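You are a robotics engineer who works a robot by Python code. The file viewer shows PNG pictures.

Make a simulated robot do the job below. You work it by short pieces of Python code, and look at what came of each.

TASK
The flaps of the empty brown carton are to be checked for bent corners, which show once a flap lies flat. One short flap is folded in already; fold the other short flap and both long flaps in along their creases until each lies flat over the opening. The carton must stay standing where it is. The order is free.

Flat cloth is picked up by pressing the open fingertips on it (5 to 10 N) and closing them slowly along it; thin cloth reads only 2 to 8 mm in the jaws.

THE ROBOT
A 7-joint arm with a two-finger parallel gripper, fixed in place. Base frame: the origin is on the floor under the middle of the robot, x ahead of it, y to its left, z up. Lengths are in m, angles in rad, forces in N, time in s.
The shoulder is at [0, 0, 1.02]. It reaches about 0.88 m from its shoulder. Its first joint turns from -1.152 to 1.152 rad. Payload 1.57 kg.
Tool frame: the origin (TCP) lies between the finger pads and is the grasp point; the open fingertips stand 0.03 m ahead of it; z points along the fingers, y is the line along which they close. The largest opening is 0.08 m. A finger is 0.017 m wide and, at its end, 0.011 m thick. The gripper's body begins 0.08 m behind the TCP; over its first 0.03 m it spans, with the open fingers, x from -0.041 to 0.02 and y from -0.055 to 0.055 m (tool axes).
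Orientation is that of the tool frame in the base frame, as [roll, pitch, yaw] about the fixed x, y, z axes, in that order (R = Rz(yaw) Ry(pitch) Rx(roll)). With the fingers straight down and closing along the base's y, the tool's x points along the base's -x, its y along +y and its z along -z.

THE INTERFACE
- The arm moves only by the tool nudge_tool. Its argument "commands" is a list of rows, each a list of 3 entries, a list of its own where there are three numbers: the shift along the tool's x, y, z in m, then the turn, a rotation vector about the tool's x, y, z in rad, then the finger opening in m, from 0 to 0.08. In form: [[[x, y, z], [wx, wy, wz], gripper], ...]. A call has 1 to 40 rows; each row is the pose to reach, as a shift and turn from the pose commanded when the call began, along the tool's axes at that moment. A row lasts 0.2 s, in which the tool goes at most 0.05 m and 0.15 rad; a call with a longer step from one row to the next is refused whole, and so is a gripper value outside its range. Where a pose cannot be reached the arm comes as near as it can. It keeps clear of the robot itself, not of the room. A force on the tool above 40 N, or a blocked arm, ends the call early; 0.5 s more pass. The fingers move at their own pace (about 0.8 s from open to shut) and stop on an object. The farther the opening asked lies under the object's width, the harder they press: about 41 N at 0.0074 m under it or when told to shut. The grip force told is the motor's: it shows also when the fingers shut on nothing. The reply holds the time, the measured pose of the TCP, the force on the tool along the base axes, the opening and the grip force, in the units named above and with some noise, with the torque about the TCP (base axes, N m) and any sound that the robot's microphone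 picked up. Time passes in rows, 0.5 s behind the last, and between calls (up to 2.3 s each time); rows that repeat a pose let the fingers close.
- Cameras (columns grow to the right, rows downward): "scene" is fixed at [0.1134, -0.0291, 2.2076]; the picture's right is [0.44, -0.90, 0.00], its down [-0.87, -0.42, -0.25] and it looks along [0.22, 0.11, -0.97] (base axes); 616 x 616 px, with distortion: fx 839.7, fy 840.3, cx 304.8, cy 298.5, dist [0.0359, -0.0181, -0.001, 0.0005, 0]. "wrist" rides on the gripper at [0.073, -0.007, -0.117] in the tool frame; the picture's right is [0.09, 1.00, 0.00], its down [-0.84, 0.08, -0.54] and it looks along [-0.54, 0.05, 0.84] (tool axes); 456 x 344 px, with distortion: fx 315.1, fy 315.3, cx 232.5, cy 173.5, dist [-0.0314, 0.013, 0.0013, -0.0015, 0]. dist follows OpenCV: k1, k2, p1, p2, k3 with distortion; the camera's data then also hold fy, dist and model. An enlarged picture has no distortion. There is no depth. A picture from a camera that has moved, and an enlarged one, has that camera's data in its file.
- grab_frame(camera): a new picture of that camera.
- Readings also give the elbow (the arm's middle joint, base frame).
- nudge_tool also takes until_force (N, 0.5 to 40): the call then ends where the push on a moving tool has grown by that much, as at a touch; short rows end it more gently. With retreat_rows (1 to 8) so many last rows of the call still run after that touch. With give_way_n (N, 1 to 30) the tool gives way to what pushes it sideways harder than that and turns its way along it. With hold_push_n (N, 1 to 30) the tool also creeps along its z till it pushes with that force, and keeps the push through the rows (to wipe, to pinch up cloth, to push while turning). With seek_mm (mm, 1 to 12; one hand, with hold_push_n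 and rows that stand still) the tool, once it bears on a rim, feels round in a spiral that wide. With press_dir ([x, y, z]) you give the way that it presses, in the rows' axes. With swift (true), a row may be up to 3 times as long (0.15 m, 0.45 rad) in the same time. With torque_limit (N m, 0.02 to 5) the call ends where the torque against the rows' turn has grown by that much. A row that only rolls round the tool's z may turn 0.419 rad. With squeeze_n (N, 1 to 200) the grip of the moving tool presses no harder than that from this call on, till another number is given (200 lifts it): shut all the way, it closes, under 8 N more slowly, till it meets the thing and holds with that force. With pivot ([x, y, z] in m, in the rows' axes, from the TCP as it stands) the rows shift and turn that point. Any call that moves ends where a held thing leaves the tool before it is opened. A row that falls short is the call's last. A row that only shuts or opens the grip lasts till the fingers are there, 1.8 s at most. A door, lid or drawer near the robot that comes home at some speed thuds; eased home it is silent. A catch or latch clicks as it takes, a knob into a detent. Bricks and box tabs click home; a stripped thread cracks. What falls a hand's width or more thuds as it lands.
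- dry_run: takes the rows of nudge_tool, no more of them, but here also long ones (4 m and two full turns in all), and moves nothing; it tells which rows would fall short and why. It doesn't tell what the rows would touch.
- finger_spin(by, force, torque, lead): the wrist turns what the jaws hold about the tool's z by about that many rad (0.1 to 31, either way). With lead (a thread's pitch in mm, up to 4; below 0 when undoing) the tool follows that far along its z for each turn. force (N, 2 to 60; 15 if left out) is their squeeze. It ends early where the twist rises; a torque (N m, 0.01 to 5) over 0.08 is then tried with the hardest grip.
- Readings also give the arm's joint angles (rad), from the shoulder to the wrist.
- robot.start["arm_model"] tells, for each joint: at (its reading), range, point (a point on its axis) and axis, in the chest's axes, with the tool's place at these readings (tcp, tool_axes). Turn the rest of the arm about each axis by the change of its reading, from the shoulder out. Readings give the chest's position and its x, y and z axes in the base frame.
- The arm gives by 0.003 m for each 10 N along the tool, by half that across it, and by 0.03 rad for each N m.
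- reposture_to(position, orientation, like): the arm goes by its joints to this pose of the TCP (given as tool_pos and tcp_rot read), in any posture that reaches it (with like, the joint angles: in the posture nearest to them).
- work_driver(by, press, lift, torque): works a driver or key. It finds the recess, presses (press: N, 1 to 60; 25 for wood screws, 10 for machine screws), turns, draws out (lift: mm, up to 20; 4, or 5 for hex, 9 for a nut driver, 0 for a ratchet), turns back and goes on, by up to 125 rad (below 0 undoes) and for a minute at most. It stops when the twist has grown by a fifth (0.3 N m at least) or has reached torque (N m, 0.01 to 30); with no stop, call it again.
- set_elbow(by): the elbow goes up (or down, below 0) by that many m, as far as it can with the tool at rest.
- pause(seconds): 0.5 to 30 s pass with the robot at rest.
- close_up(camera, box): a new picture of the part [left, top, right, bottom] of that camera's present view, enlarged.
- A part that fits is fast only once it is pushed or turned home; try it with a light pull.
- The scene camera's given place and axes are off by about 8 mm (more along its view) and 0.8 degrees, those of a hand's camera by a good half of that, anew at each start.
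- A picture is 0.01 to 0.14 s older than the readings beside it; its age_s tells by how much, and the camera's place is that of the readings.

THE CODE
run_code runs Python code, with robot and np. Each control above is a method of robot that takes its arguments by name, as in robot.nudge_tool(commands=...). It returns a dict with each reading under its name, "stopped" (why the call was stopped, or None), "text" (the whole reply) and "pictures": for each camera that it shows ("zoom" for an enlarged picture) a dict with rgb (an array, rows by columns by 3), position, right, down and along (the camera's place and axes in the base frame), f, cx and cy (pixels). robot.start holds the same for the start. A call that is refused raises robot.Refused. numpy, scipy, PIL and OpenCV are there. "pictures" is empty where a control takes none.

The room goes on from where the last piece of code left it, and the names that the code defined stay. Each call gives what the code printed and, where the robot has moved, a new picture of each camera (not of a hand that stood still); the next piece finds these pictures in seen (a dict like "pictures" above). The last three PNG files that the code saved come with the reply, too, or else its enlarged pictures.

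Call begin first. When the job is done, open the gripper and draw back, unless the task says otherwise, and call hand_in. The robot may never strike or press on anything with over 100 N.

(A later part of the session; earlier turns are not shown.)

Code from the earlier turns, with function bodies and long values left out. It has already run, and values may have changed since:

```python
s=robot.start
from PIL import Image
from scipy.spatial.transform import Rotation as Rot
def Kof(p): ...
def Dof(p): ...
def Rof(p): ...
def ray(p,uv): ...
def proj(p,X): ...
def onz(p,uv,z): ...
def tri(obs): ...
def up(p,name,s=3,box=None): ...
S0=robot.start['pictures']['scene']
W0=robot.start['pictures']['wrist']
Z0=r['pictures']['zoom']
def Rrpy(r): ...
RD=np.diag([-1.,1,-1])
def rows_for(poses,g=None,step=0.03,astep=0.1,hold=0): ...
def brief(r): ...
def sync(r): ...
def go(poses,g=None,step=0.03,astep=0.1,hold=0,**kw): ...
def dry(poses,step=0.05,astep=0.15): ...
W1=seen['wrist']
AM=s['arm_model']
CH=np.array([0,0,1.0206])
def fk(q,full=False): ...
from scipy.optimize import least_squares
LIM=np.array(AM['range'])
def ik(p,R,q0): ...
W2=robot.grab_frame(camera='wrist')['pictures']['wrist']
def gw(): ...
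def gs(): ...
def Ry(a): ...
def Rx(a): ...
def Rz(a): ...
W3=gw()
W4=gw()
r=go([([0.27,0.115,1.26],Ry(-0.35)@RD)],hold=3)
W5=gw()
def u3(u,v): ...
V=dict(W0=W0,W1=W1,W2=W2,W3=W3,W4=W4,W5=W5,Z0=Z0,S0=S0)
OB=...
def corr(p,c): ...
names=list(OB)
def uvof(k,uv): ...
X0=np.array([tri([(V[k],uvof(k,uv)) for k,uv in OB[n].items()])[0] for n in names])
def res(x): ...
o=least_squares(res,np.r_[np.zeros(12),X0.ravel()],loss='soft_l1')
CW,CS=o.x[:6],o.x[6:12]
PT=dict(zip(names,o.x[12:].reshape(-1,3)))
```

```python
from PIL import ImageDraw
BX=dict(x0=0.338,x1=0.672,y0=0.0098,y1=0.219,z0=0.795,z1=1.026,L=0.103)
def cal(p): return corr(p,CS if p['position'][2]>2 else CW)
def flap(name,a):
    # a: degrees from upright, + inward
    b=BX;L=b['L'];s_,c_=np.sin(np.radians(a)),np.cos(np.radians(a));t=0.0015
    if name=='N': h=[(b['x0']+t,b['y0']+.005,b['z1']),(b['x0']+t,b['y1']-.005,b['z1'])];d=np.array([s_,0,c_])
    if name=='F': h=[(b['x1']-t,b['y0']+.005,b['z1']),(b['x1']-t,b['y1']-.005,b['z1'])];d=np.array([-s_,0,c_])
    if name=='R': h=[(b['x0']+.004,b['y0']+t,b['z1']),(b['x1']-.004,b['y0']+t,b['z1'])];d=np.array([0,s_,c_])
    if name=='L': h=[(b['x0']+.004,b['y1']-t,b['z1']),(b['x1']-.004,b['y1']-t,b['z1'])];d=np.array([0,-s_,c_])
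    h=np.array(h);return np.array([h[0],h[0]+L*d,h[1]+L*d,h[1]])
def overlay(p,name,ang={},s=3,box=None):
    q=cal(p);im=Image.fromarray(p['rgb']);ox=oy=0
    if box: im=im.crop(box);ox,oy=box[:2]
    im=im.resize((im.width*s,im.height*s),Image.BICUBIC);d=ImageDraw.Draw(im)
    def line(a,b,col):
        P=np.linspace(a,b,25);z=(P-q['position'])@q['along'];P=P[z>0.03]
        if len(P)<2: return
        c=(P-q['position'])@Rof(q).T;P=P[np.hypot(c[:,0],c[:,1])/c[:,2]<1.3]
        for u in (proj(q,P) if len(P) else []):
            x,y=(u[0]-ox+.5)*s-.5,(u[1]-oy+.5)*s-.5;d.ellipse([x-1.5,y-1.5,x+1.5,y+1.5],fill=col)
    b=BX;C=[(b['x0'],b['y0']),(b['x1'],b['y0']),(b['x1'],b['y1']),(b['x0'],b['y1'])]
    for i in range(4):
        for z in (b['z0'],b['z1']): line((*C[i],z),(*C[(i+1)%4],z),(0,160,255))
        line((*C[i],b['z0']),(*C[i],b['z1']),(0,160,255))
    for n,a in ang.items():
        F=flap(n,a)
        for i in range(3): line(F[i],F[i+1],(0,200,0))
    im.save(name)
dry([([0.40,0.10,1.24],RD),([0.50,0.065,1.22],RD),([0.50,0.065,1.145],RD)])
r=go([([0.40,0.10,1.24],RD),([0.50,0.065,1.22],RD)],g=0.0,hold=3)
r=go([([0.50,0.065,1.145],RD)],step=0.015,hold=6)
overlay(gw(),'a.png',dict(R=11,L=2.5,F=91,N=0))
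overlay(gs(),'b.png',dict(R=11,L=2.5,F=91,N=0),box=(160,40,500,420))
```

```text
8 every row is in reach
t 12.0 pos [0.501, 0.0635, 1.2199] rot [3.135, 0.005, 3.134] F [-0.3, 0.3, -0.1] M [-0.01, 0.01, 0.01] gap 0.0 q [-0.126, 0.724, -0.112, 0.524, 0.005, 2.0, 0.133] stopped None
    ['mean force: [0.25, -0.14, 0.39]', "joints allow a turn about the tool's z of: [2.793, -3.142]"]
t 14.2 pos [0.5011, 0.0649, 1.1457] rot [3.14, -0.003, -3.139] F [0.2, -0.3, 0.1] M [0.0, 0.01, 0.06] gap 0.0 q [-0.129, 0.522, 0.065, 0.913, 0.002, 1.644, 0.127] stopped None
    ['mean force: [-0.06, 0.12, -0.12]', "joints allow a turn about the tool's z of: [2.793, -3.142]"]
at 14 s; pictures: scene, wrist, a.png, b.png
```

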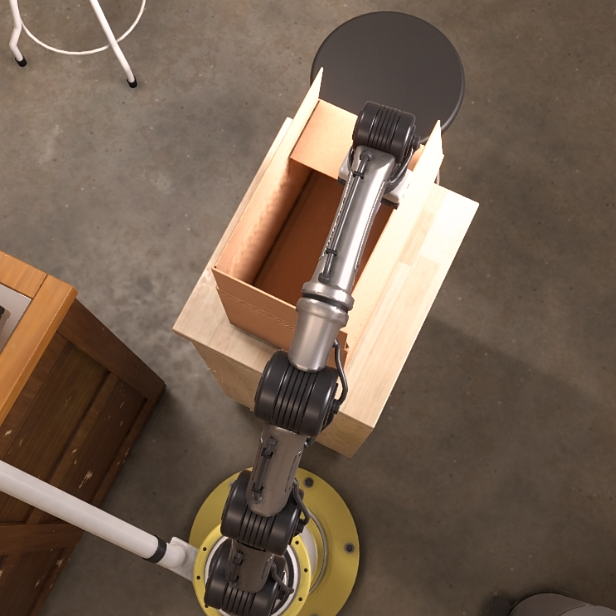

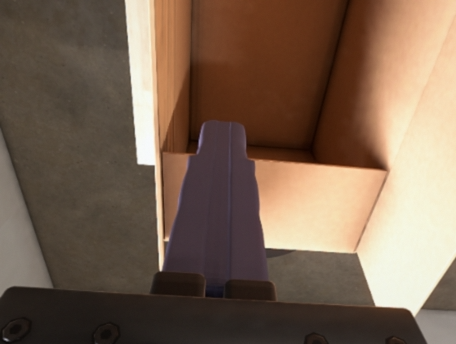

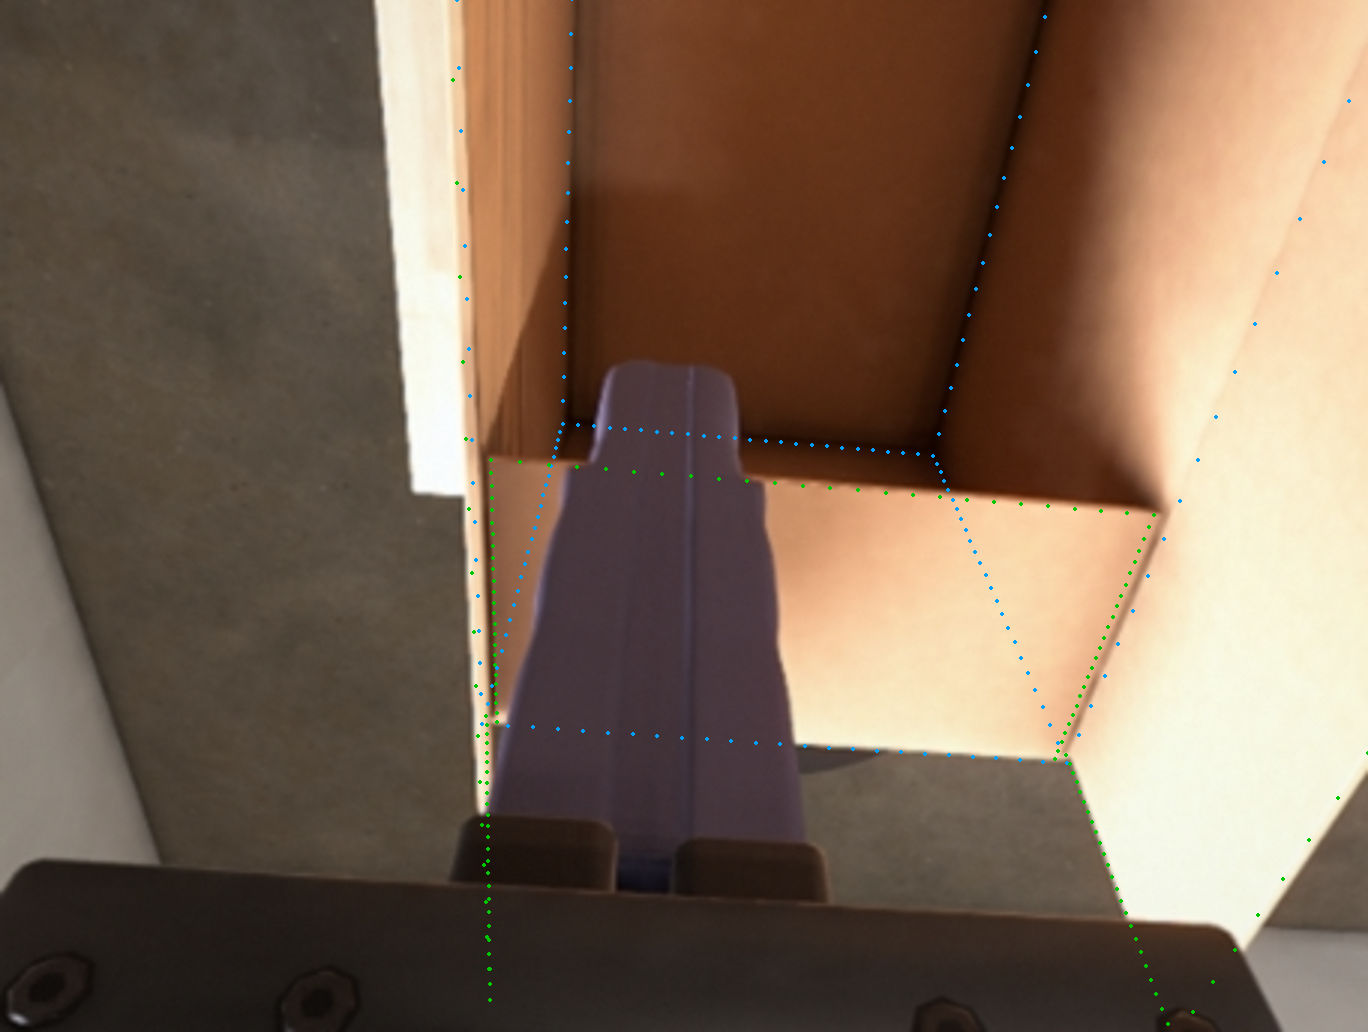

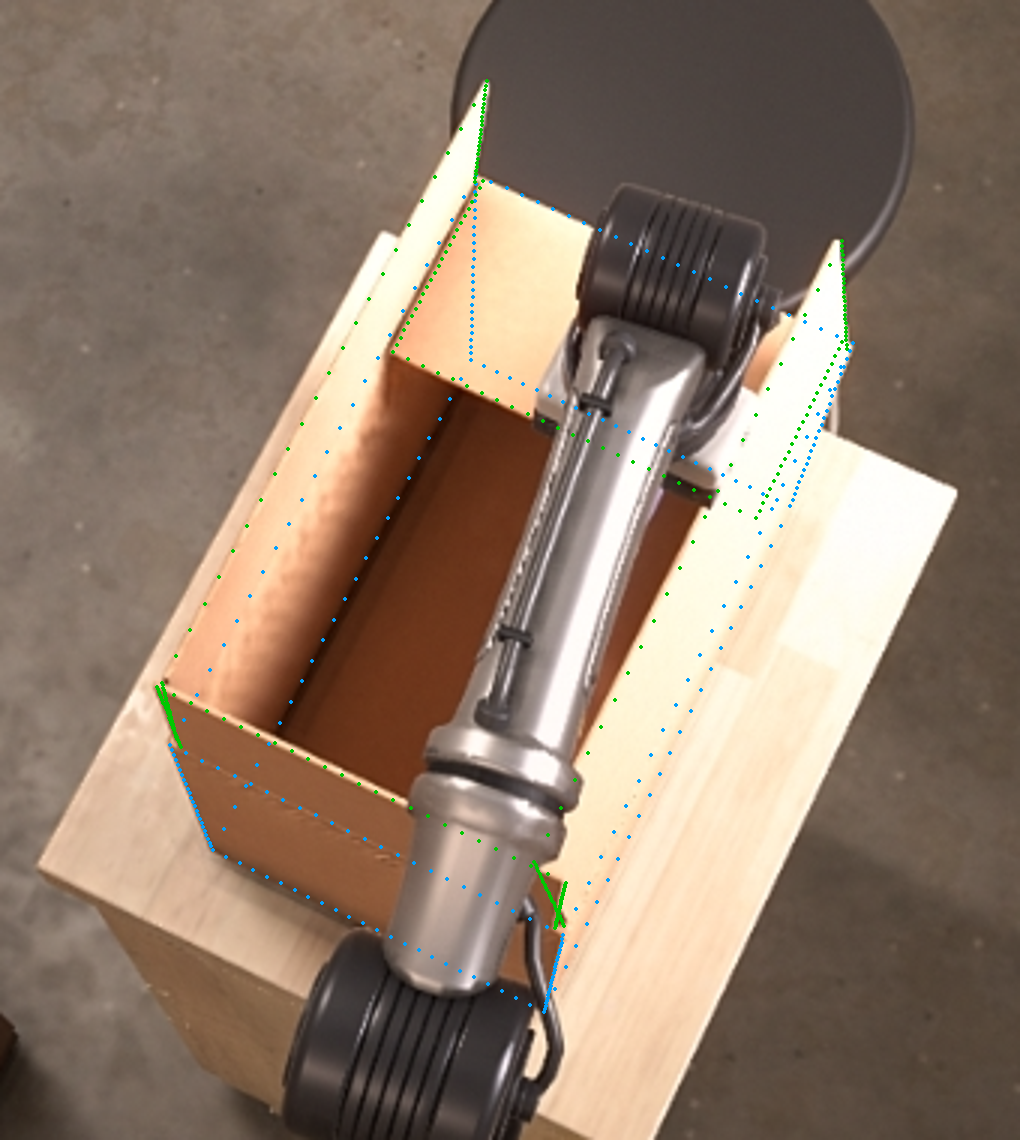

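```python
def look(ang):
    overlay(gw(),'a.png',ang)
    overlay(gs(),'b.png',ang,box=(160,40,500,420))
r=go([([0.50,0.02,1.142],RD)],step=0.005,hold=10)
look(dict(R=-2,L=2.5,F=91,N=0))
```

```text
t 18.3 pos [0.4994, 0.0198, 1.1415] rot [-3.136, -0.001, -3.141] F [-0.7, 0.4, -0.3] M [-0.01, 0.01, 0.0] gap 0.0 q [-0.044, 0.487, 0.086, 0.962, -0.007, 1.607, 0.042] stopped None
    ['mean force: [-0.14, 0.05, 0.03]', "joints allow a turn about the tool's z of: [2.967, -2.967]"]
at 18 s; pictures: scene, wrist, a.png, b.png
```

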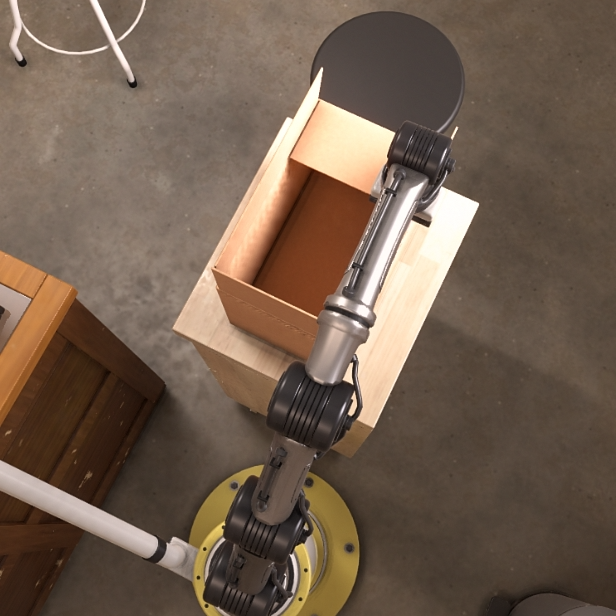

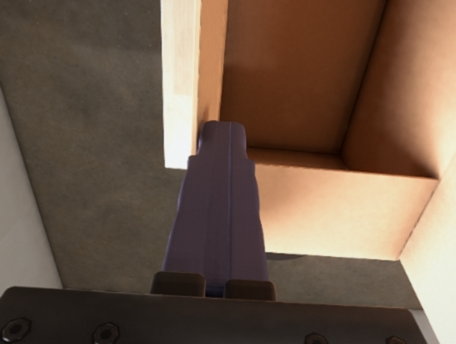

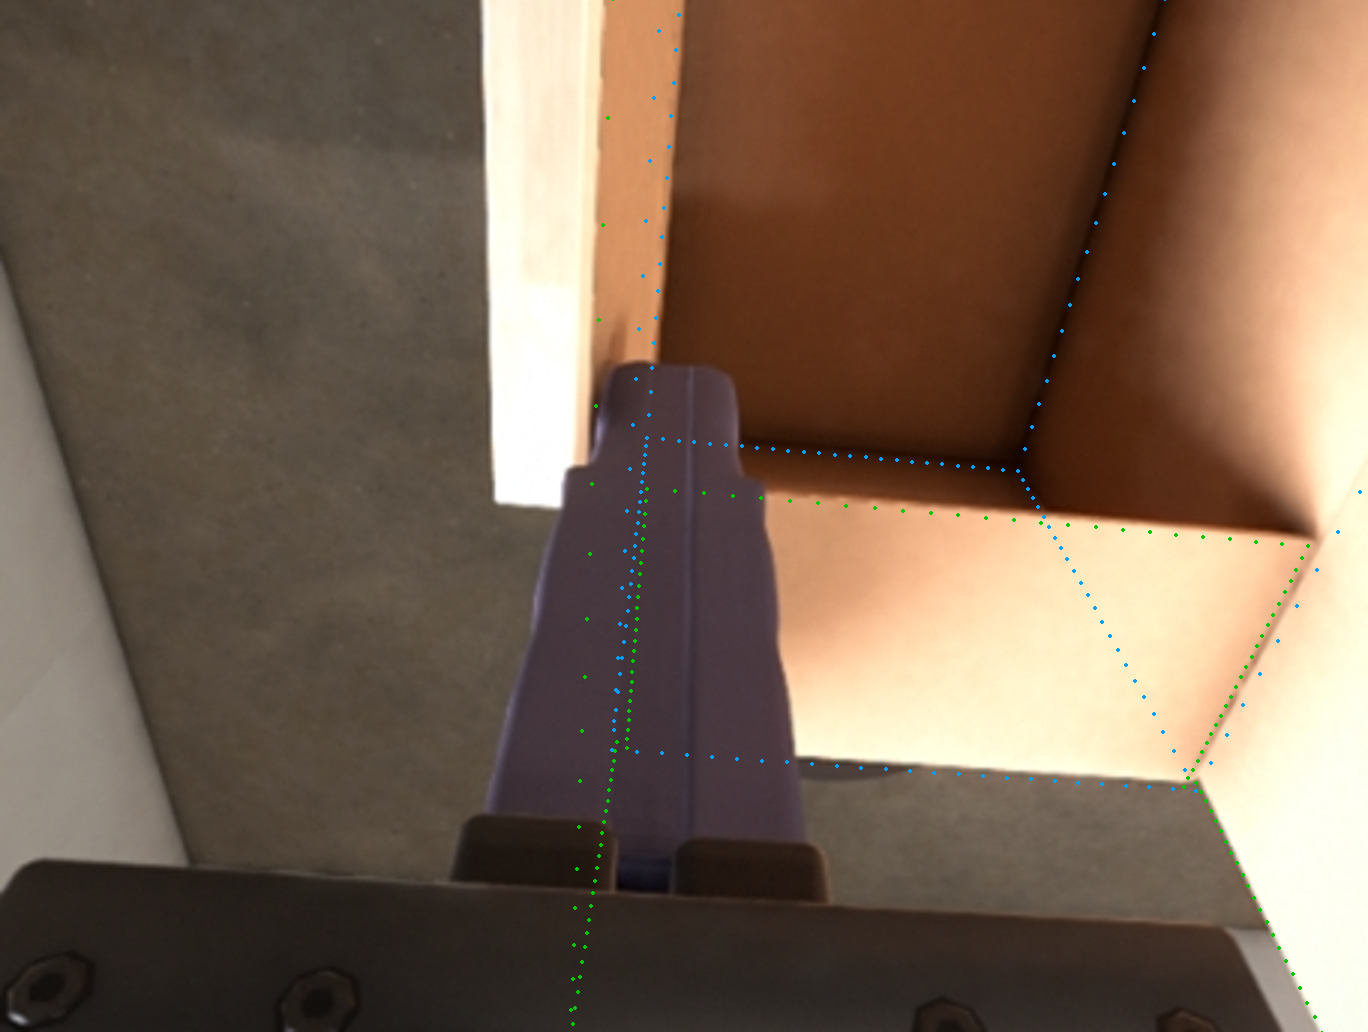

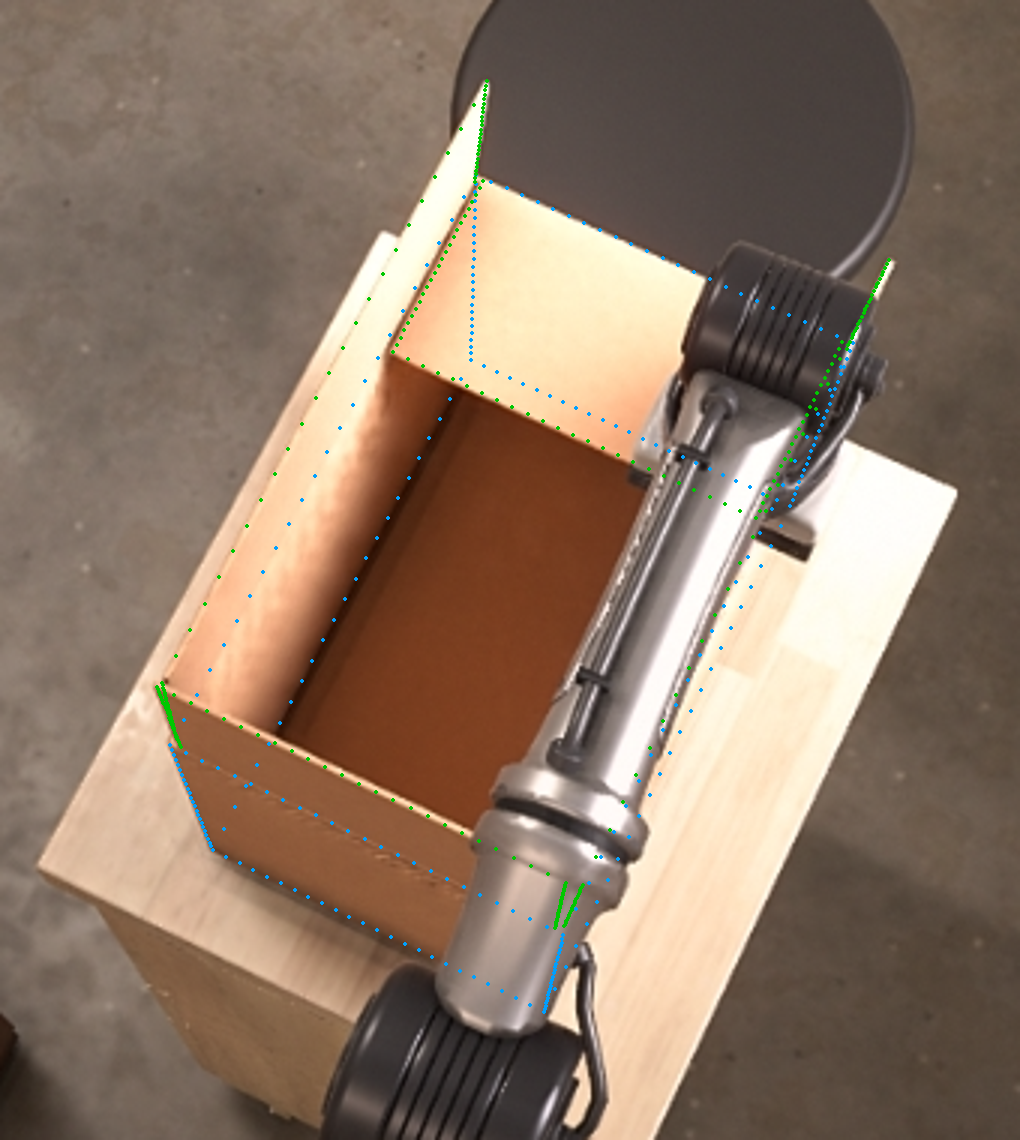

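```python
r=go([([0.50,-0.005,1.139],RD)],step=0.005,hold=6)
overlay(gs(),'c.png',dict(R=-18,L=2.5,F=91,N=0),box=(160,40,500,420))
r=go([([0.50,0.05,1.143],RD),([0.50,0.115,1.145],RD)],step=0.01,hold=6)
look(dict(R=-8,L=2.5,F=91,N=0))
```

```text
t 20.6 pos [0.4992, -0.0051, 1.1394] rot [3.139, -0.003, -3.139] F [-0.1, 0.7, -0.4] M [0.02, 0.02, 0.01] gap 0.0 q [0.009, 0.487, 0.089, 0.963, 0.002, 1.607, -0.012] stopped None
    ['mean force: [-0.1, 0.29, 0.18]', "joints allow a turn about the tool's z of: [2.967, -2.967]"]
t 24.5 pos [0.5023, 0.1171, 1.146] rot [-3.14, 0.004, -3.137] F [-0.2, -0.3, 0.8] M [0.0, -0.01, 0.02] gap 0.0 q [-0.23, 0.559, 0.056, 0.866, -0.003, 1.66, 0.227] stopped None
    ['mean force: [0.03, 0.0, -0.16]', "joints allow a turn about the tool's z of: [2.793, -3.142]"]
at 25 s; pictures: scene, wrist, c.png, a.png, b.png
```

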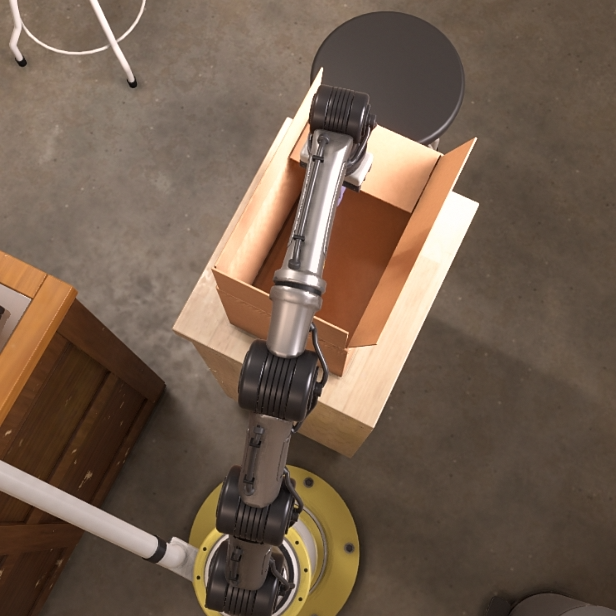

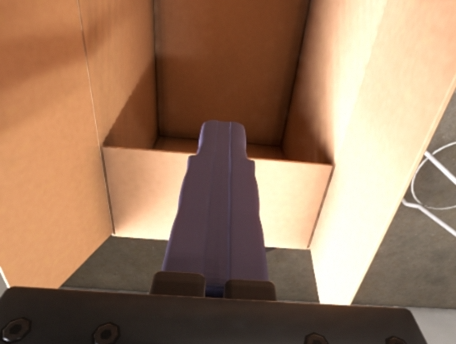

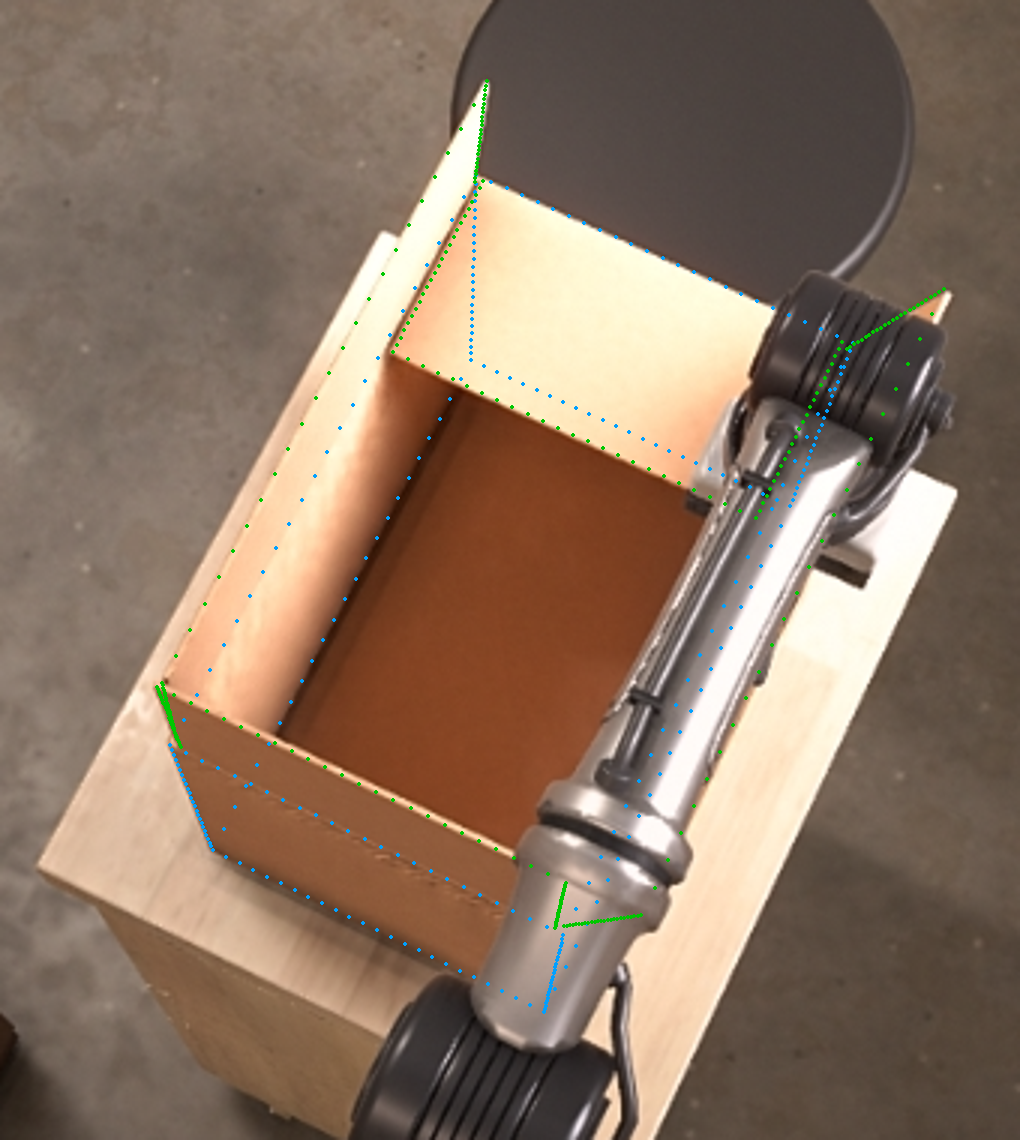

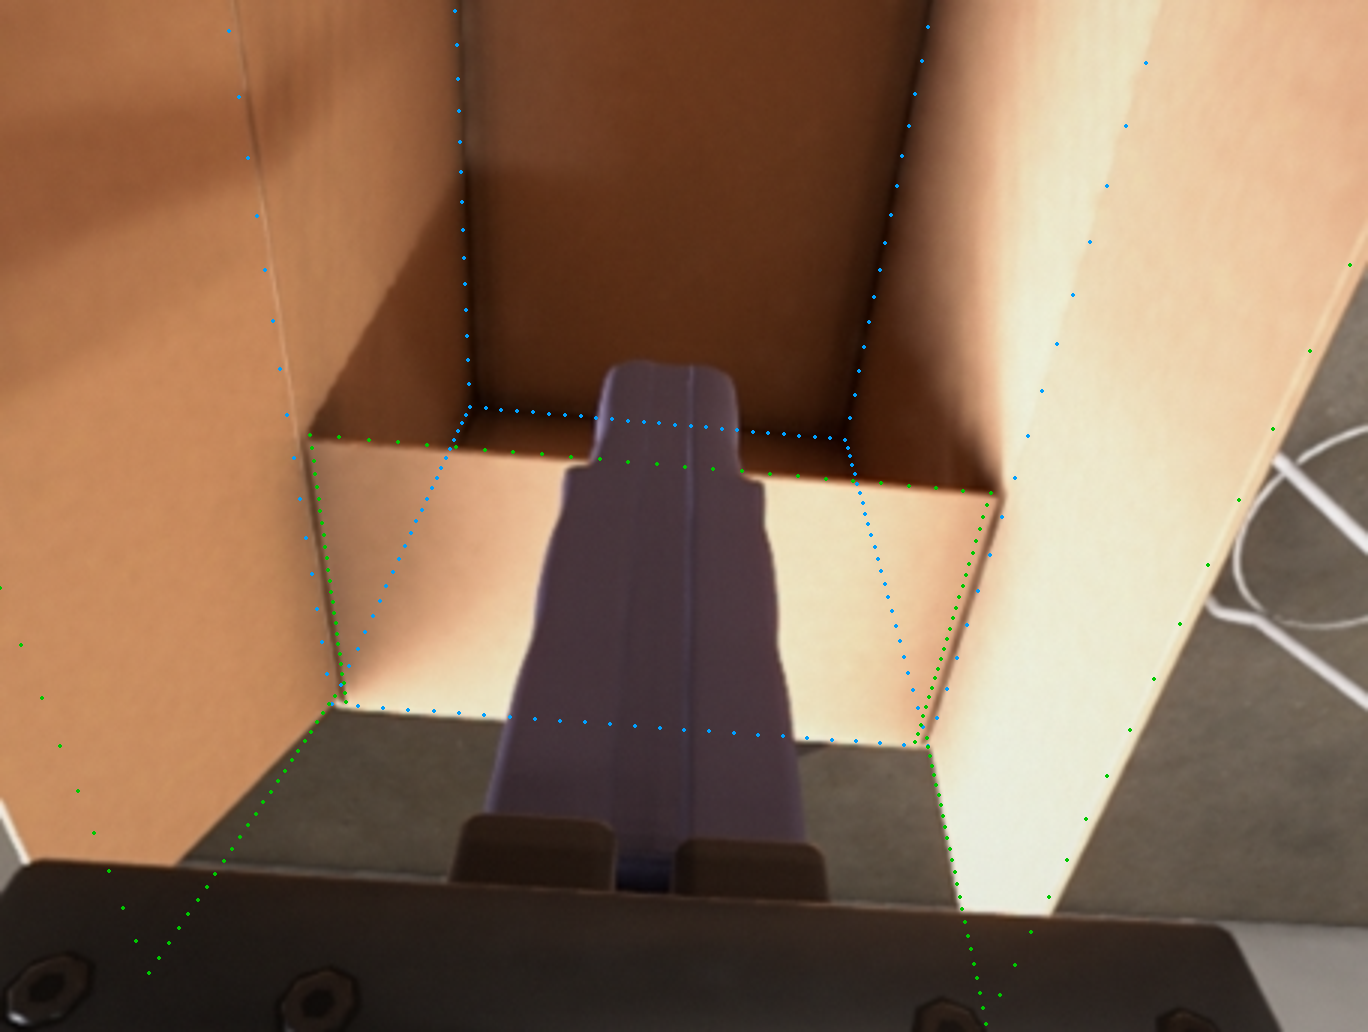

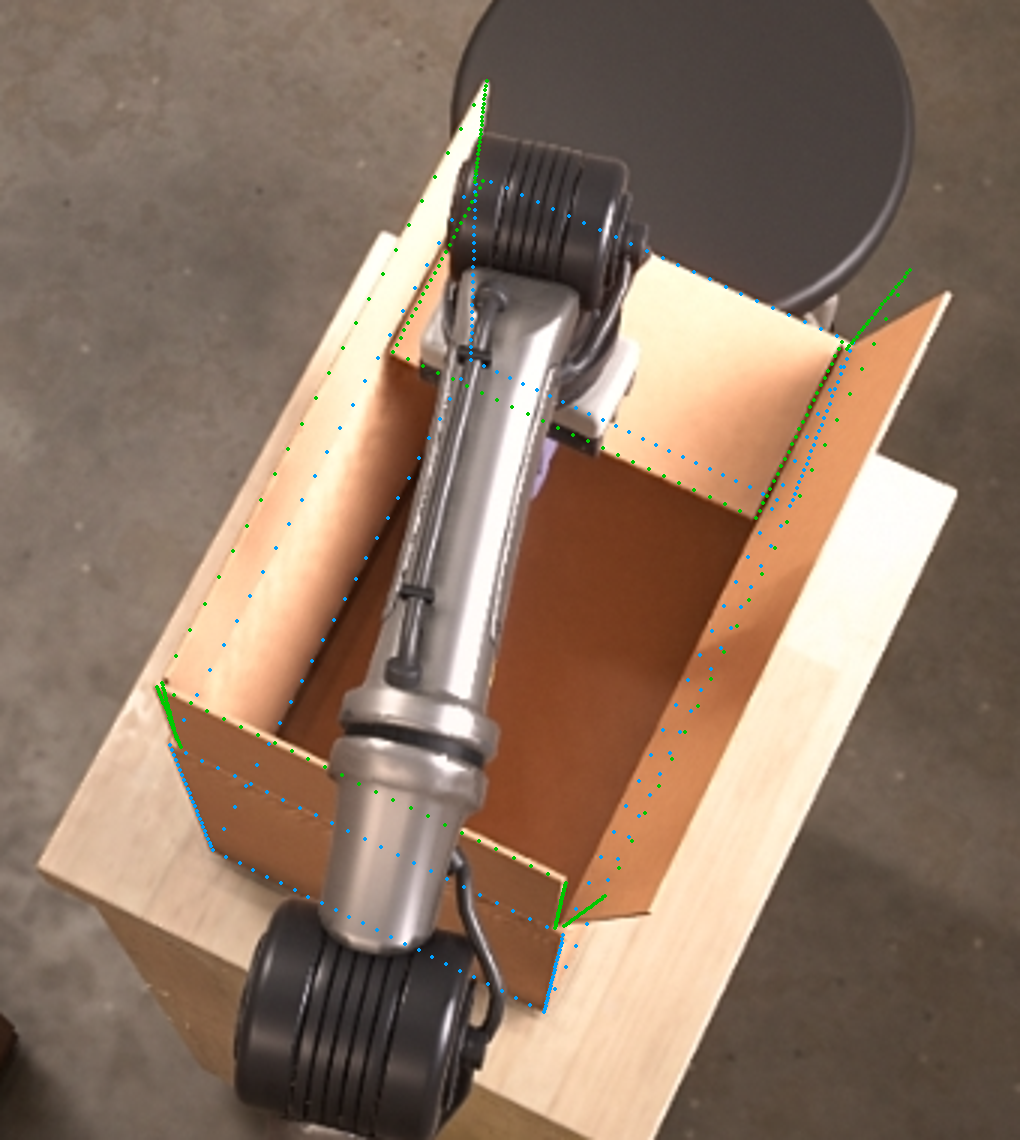

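```python
r=go([([0.50,0.19,1.144],RD)],step=0.015)
r=go([([0.50,0.221,1.142],RD)],step=0.005,hold=4)
r=go([([0.50,0.17,1.145],RD),([0.47,0.13,1.21],RD)],step=0.015)
r=go([([0.30,0.1145,1.22],RD)],hold=4)
look(dict(R=-19,L=-10,F=91,N=0))
```

```text
t 25.9 pos [0.4988, 0.1895, 1.1429] rot [3.137, -0.002, 3.135] F [0.4, -0.7, 0.3] M [0.01, -0.01, -0.01] gap 0.0 q [-0.363, 0.654, 0.017, 0.75, 0.002, 1.716, 0.37] stopped None
    ["joints allow a turn about the tool's z of: [2.618, -3.316]"]
t 28.2 pos [0.4997, 0.2201, 1.142] rot [-3.14, 0.003, -3.141] F [0.4, -0.3, -0.1] M [-0.01, 0.01, -0.01] gap 0.0 q [-0.417, 0.733, -0.016, 0.654, -0.003, 1.77, 0.415] stopped None
    ['mean force: [-0.09, -0.18, -0.09]', "joints allow a turn about the tool's z of: [2.443, -3.316]"]
t 30.7 pos [0.472, 0.1303, 1.2096] rot [-3.14, 0.004, -3.141] F [0.9, -0.4, 0.1] M [0.03, -0.02, 0.01] gap 0.0 q [-0.272, 0.565, -0.03, 0.747, -0.002, 1.857, 0.271] stopped None
    ["joints allow a turn about the tool's z of: [2.618, -3.142]"]
t 32.8 pos [0.2967, 0.1148, 1.2217] rot [3.14, -0.005, -3.14] F [-0.6, -0.3, 0.3] M [-0.02, 0.0, 0.02] gap 0.0 q [-0.363, -0.049, 0.117, 1.41, 0.003, 1.667, 0.363] stopped None
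    ['mean force: [-0.17, -0.05, -0.6]', "joints allow a turn about the tool's z of: [2.618, -3.316]"]
at 33 s; pictures: scene, wrist, a.png, b.png
```

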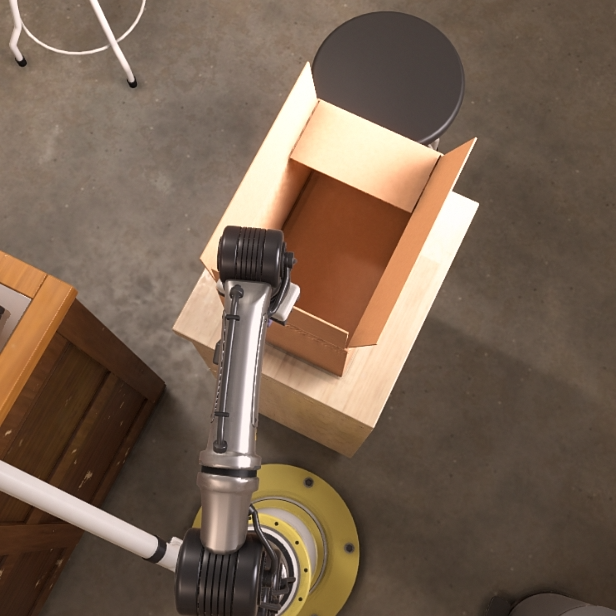

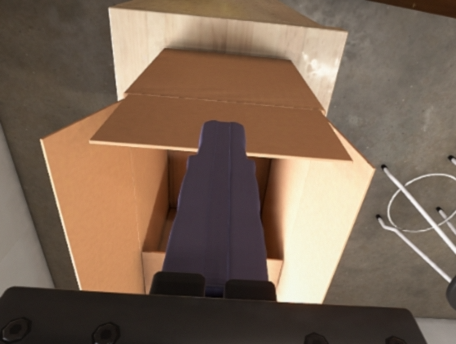

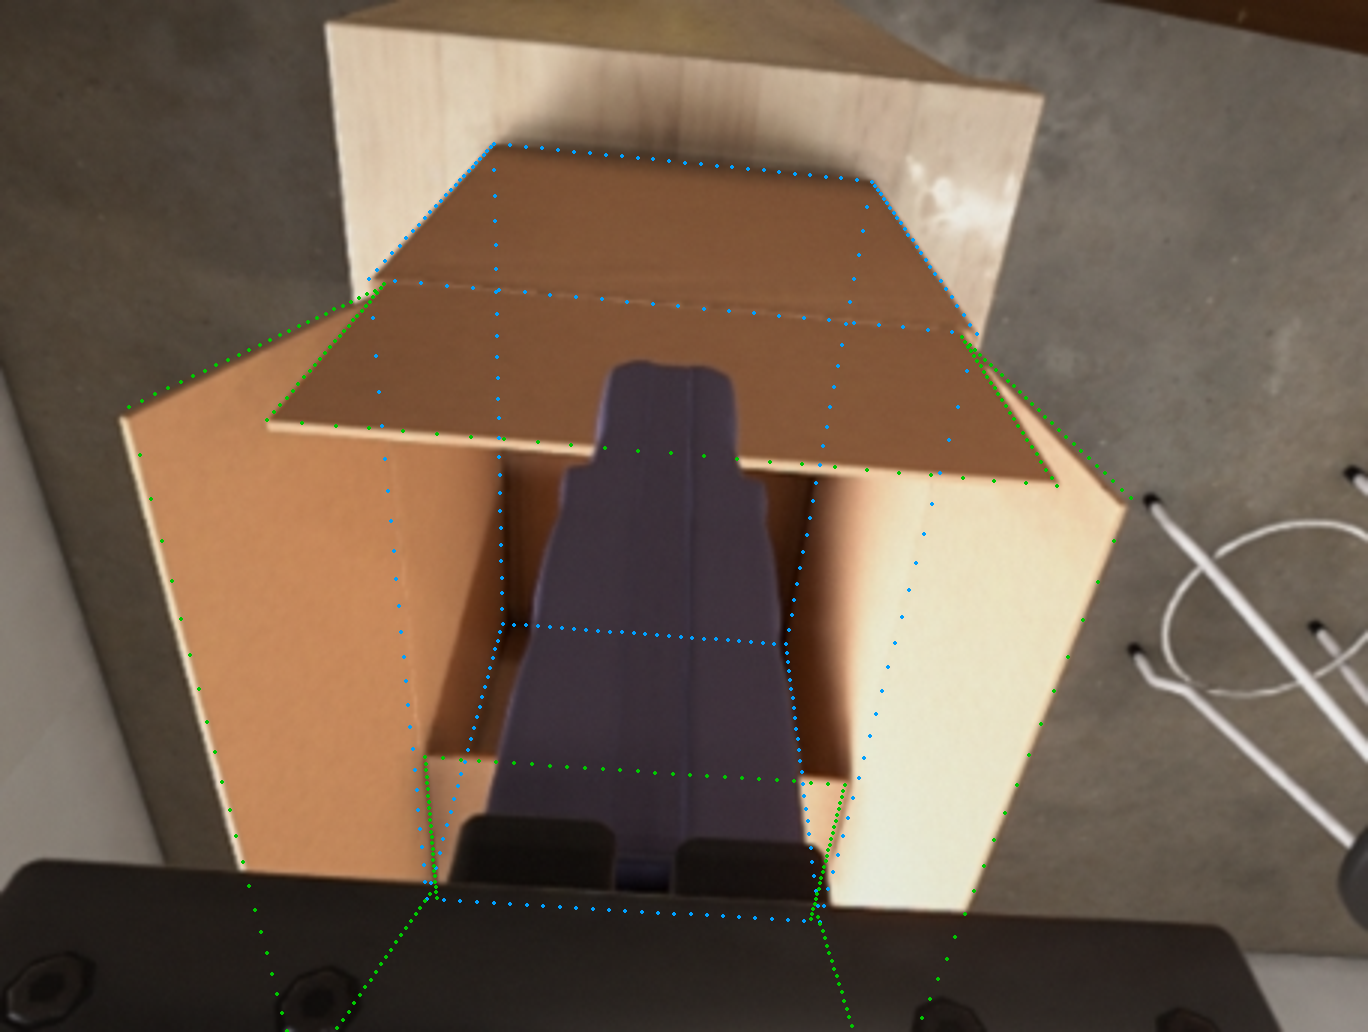

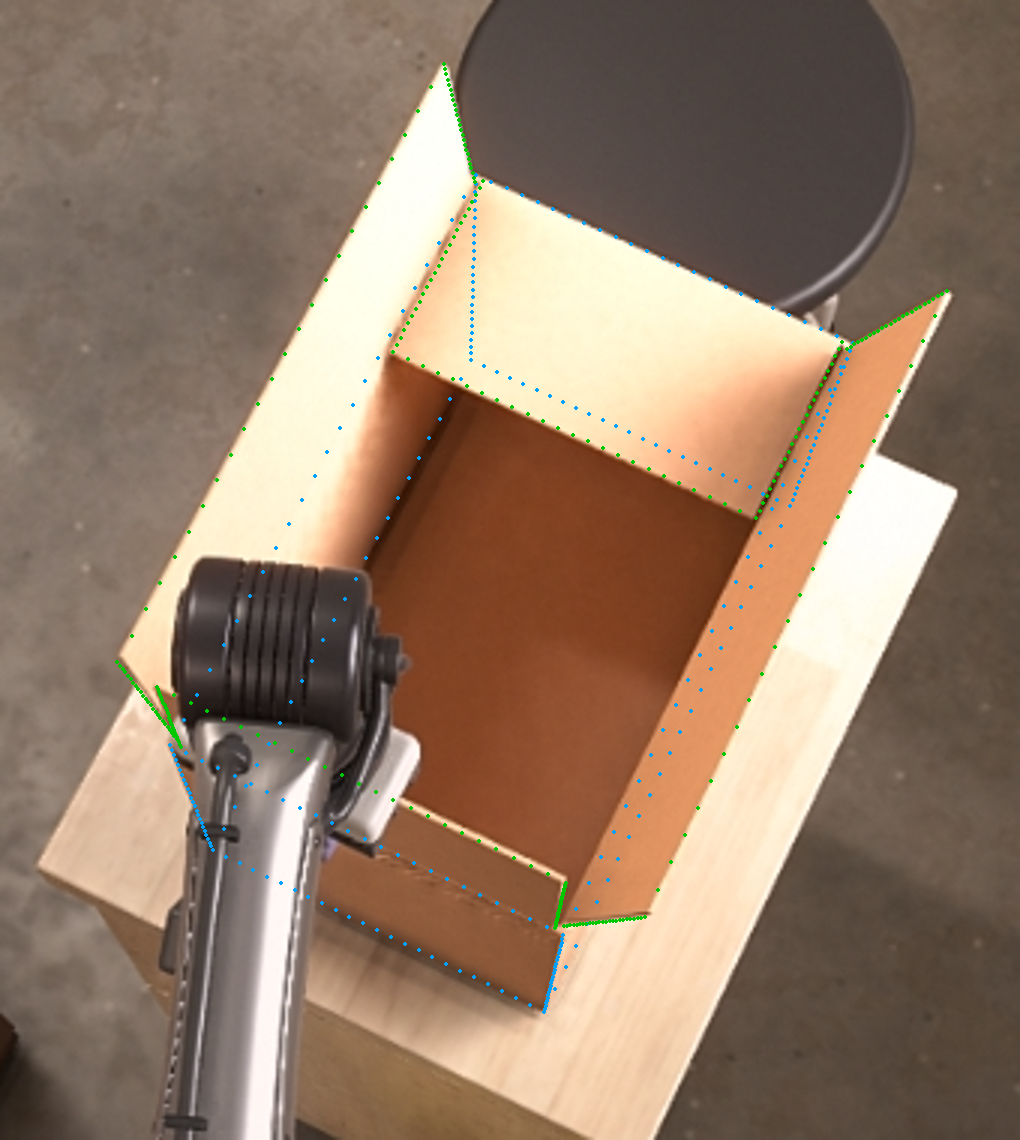

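```python
def poseN(a,rad=0.08):
    a=np.radians(a);h=np.array([BX['x0']+.0015,0.1145,BX['z1']])
    c=h+rad*np.array([np.sin(a),0,np.cos(a)])+0.0015*np.array([-np.cos(a),0,np.sin(a)])
    return (c+np.array([-0.0085,0,0.03]),RD)
print(poseN(0),poseN(90))
r=go([([0.305,0.1145,1.137],RD)],step=0.02,hold=2)
r=go([poseN(a) for a in range(0,51,5)],step=0.008,hold=5)
look(dict(R=-19,L=-10,F=91,N=50))
```

```text
(array([0.3295, 0.1145, 1.136 ]), array([[-1.,  0.,  0.],
       [ 0.,  1.,  0.],
       [ 0.,  0., -1.]])) (array([0.411 , 0.1145, 1.0575]), array([[-1.,  0.,  0.],
       [ 0.,  1.,  0.],
       [ 0.,  0., -1.]]))
t 34.4 pos [0.3056, 0.1154, 1.1385] rot [-3.134, -0.002, 3.14] F [-0.5, -0.3, -0.2] M [0.0, -0.04, 0.0] gap 0.0 q [-0.363, -0.098, 0.246, 1.604, -0.005, 1.395, 0.365] stopped None
    ['mean force: [0.38, -0.12, -0.39]', "joints allow a turn about the tool's z of: [2.618, -3.316]"]
t 38.3 pos [0.3923, 0.1128, 1.1077] rot [3.135, 0.002, 3.141] F [0.1, -0.5, 0.0] M [0.01, -0.03, 0.0] gap 0.0 q [-0.279, 0.127, 0.248, 1.419, 0.005, 1.344, 0.279] stopped None
    ['mean force: [-0.03, 0.14, 0.11]', "joints allow a turn about the tool's z of: [2.618, -3.142]"]
at 38 s; pictures: scene, wrist, a.png, b.png
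```

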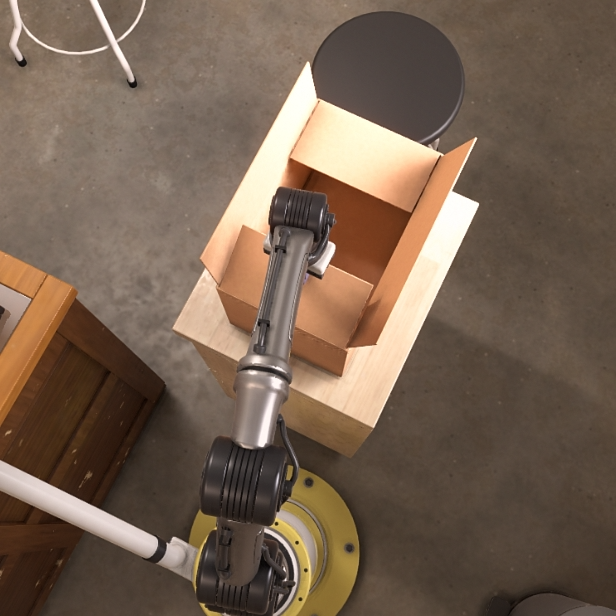

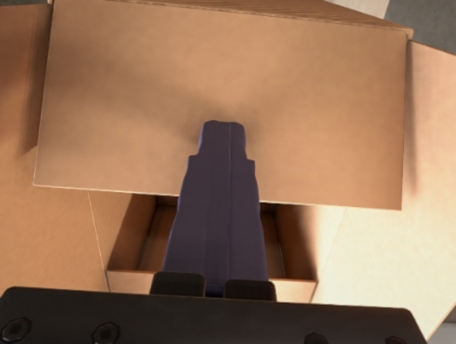

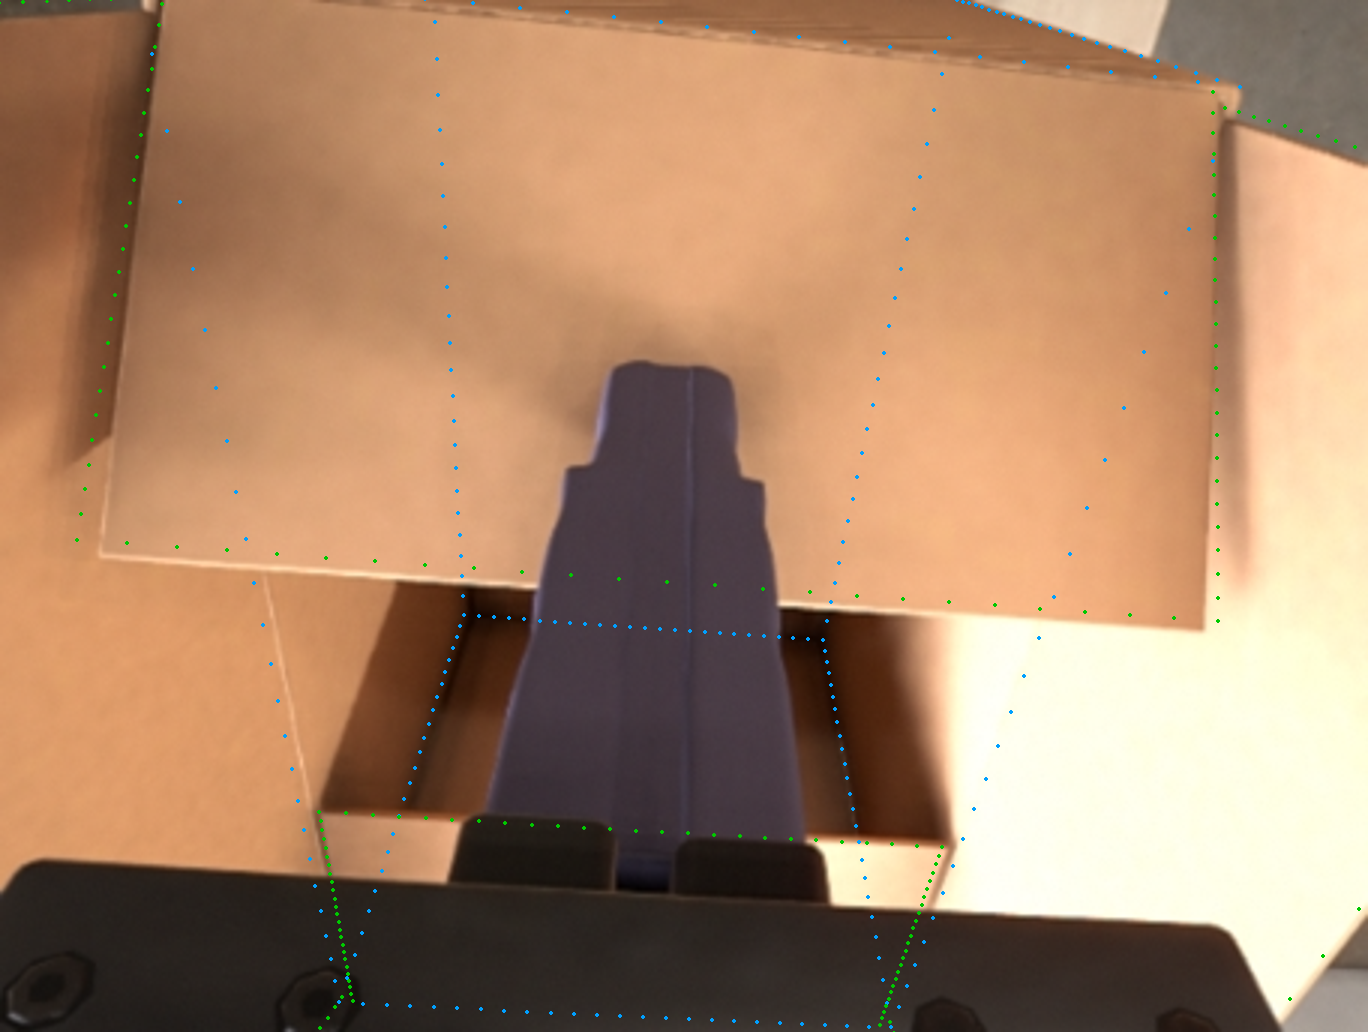

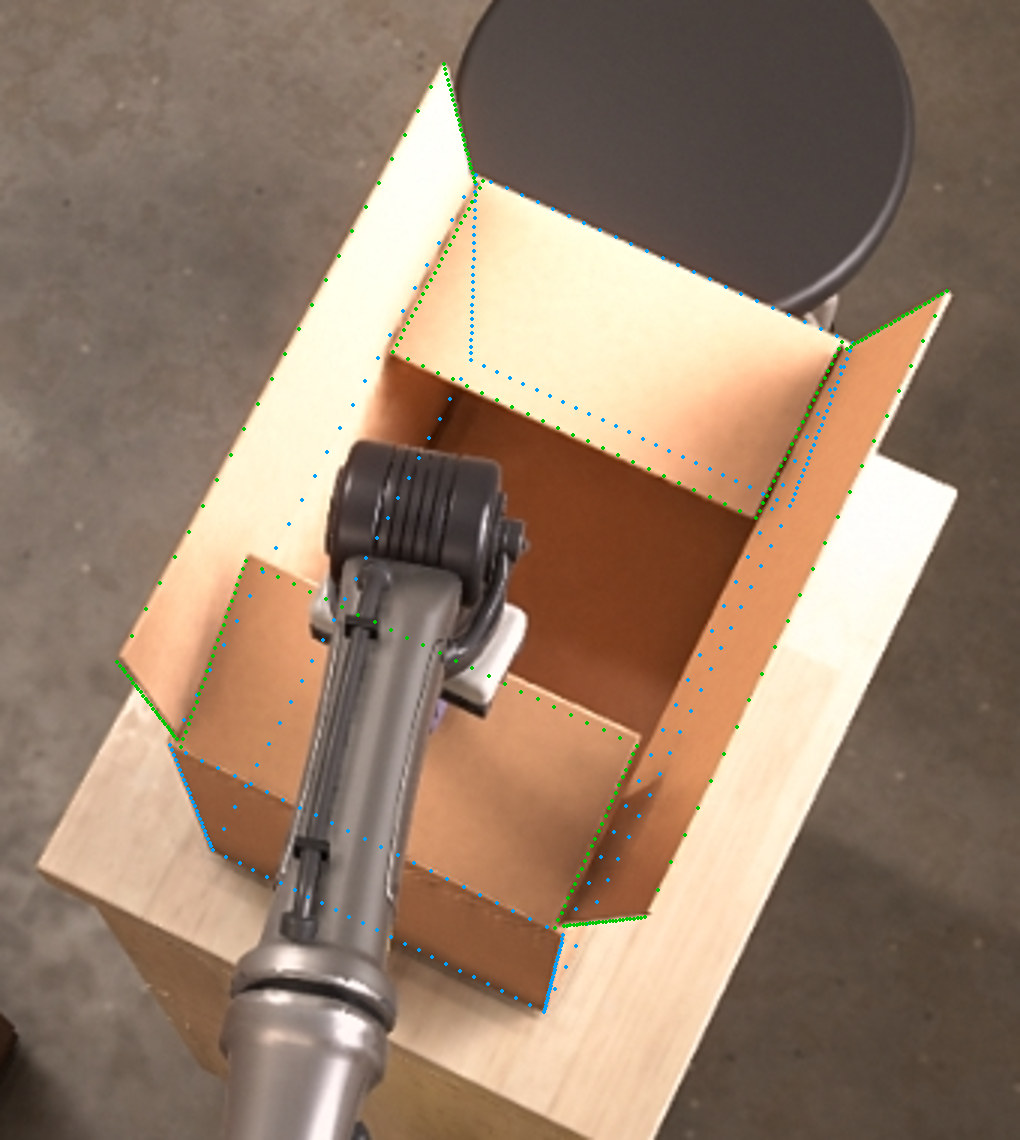

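```python
r=go([poseN(a) for a in range(54,83,4)],step=0.008,hold=5)
look(dict(R=-19,L=-10,F=91,N=84))
```

```text
t 41.0 pos [0.4108, 0.114, 1.0683] rot [-3.138, 0.005, -3.142] F [-0.2, 0.0, -0.1] M [0.02, -0.01, 0.0] gap 0.0 q [-0.274, 0.223, 0.194, 1.489, -0.003, 1.232, 0.276] stopped None
    ['mean force: [0.18, -0.06, -0.11]', "joints allow a turn about the tool's z of: [2.618, -3.142]"]
at 41 s; pictures: scene, wrist, a.png, b.png
```

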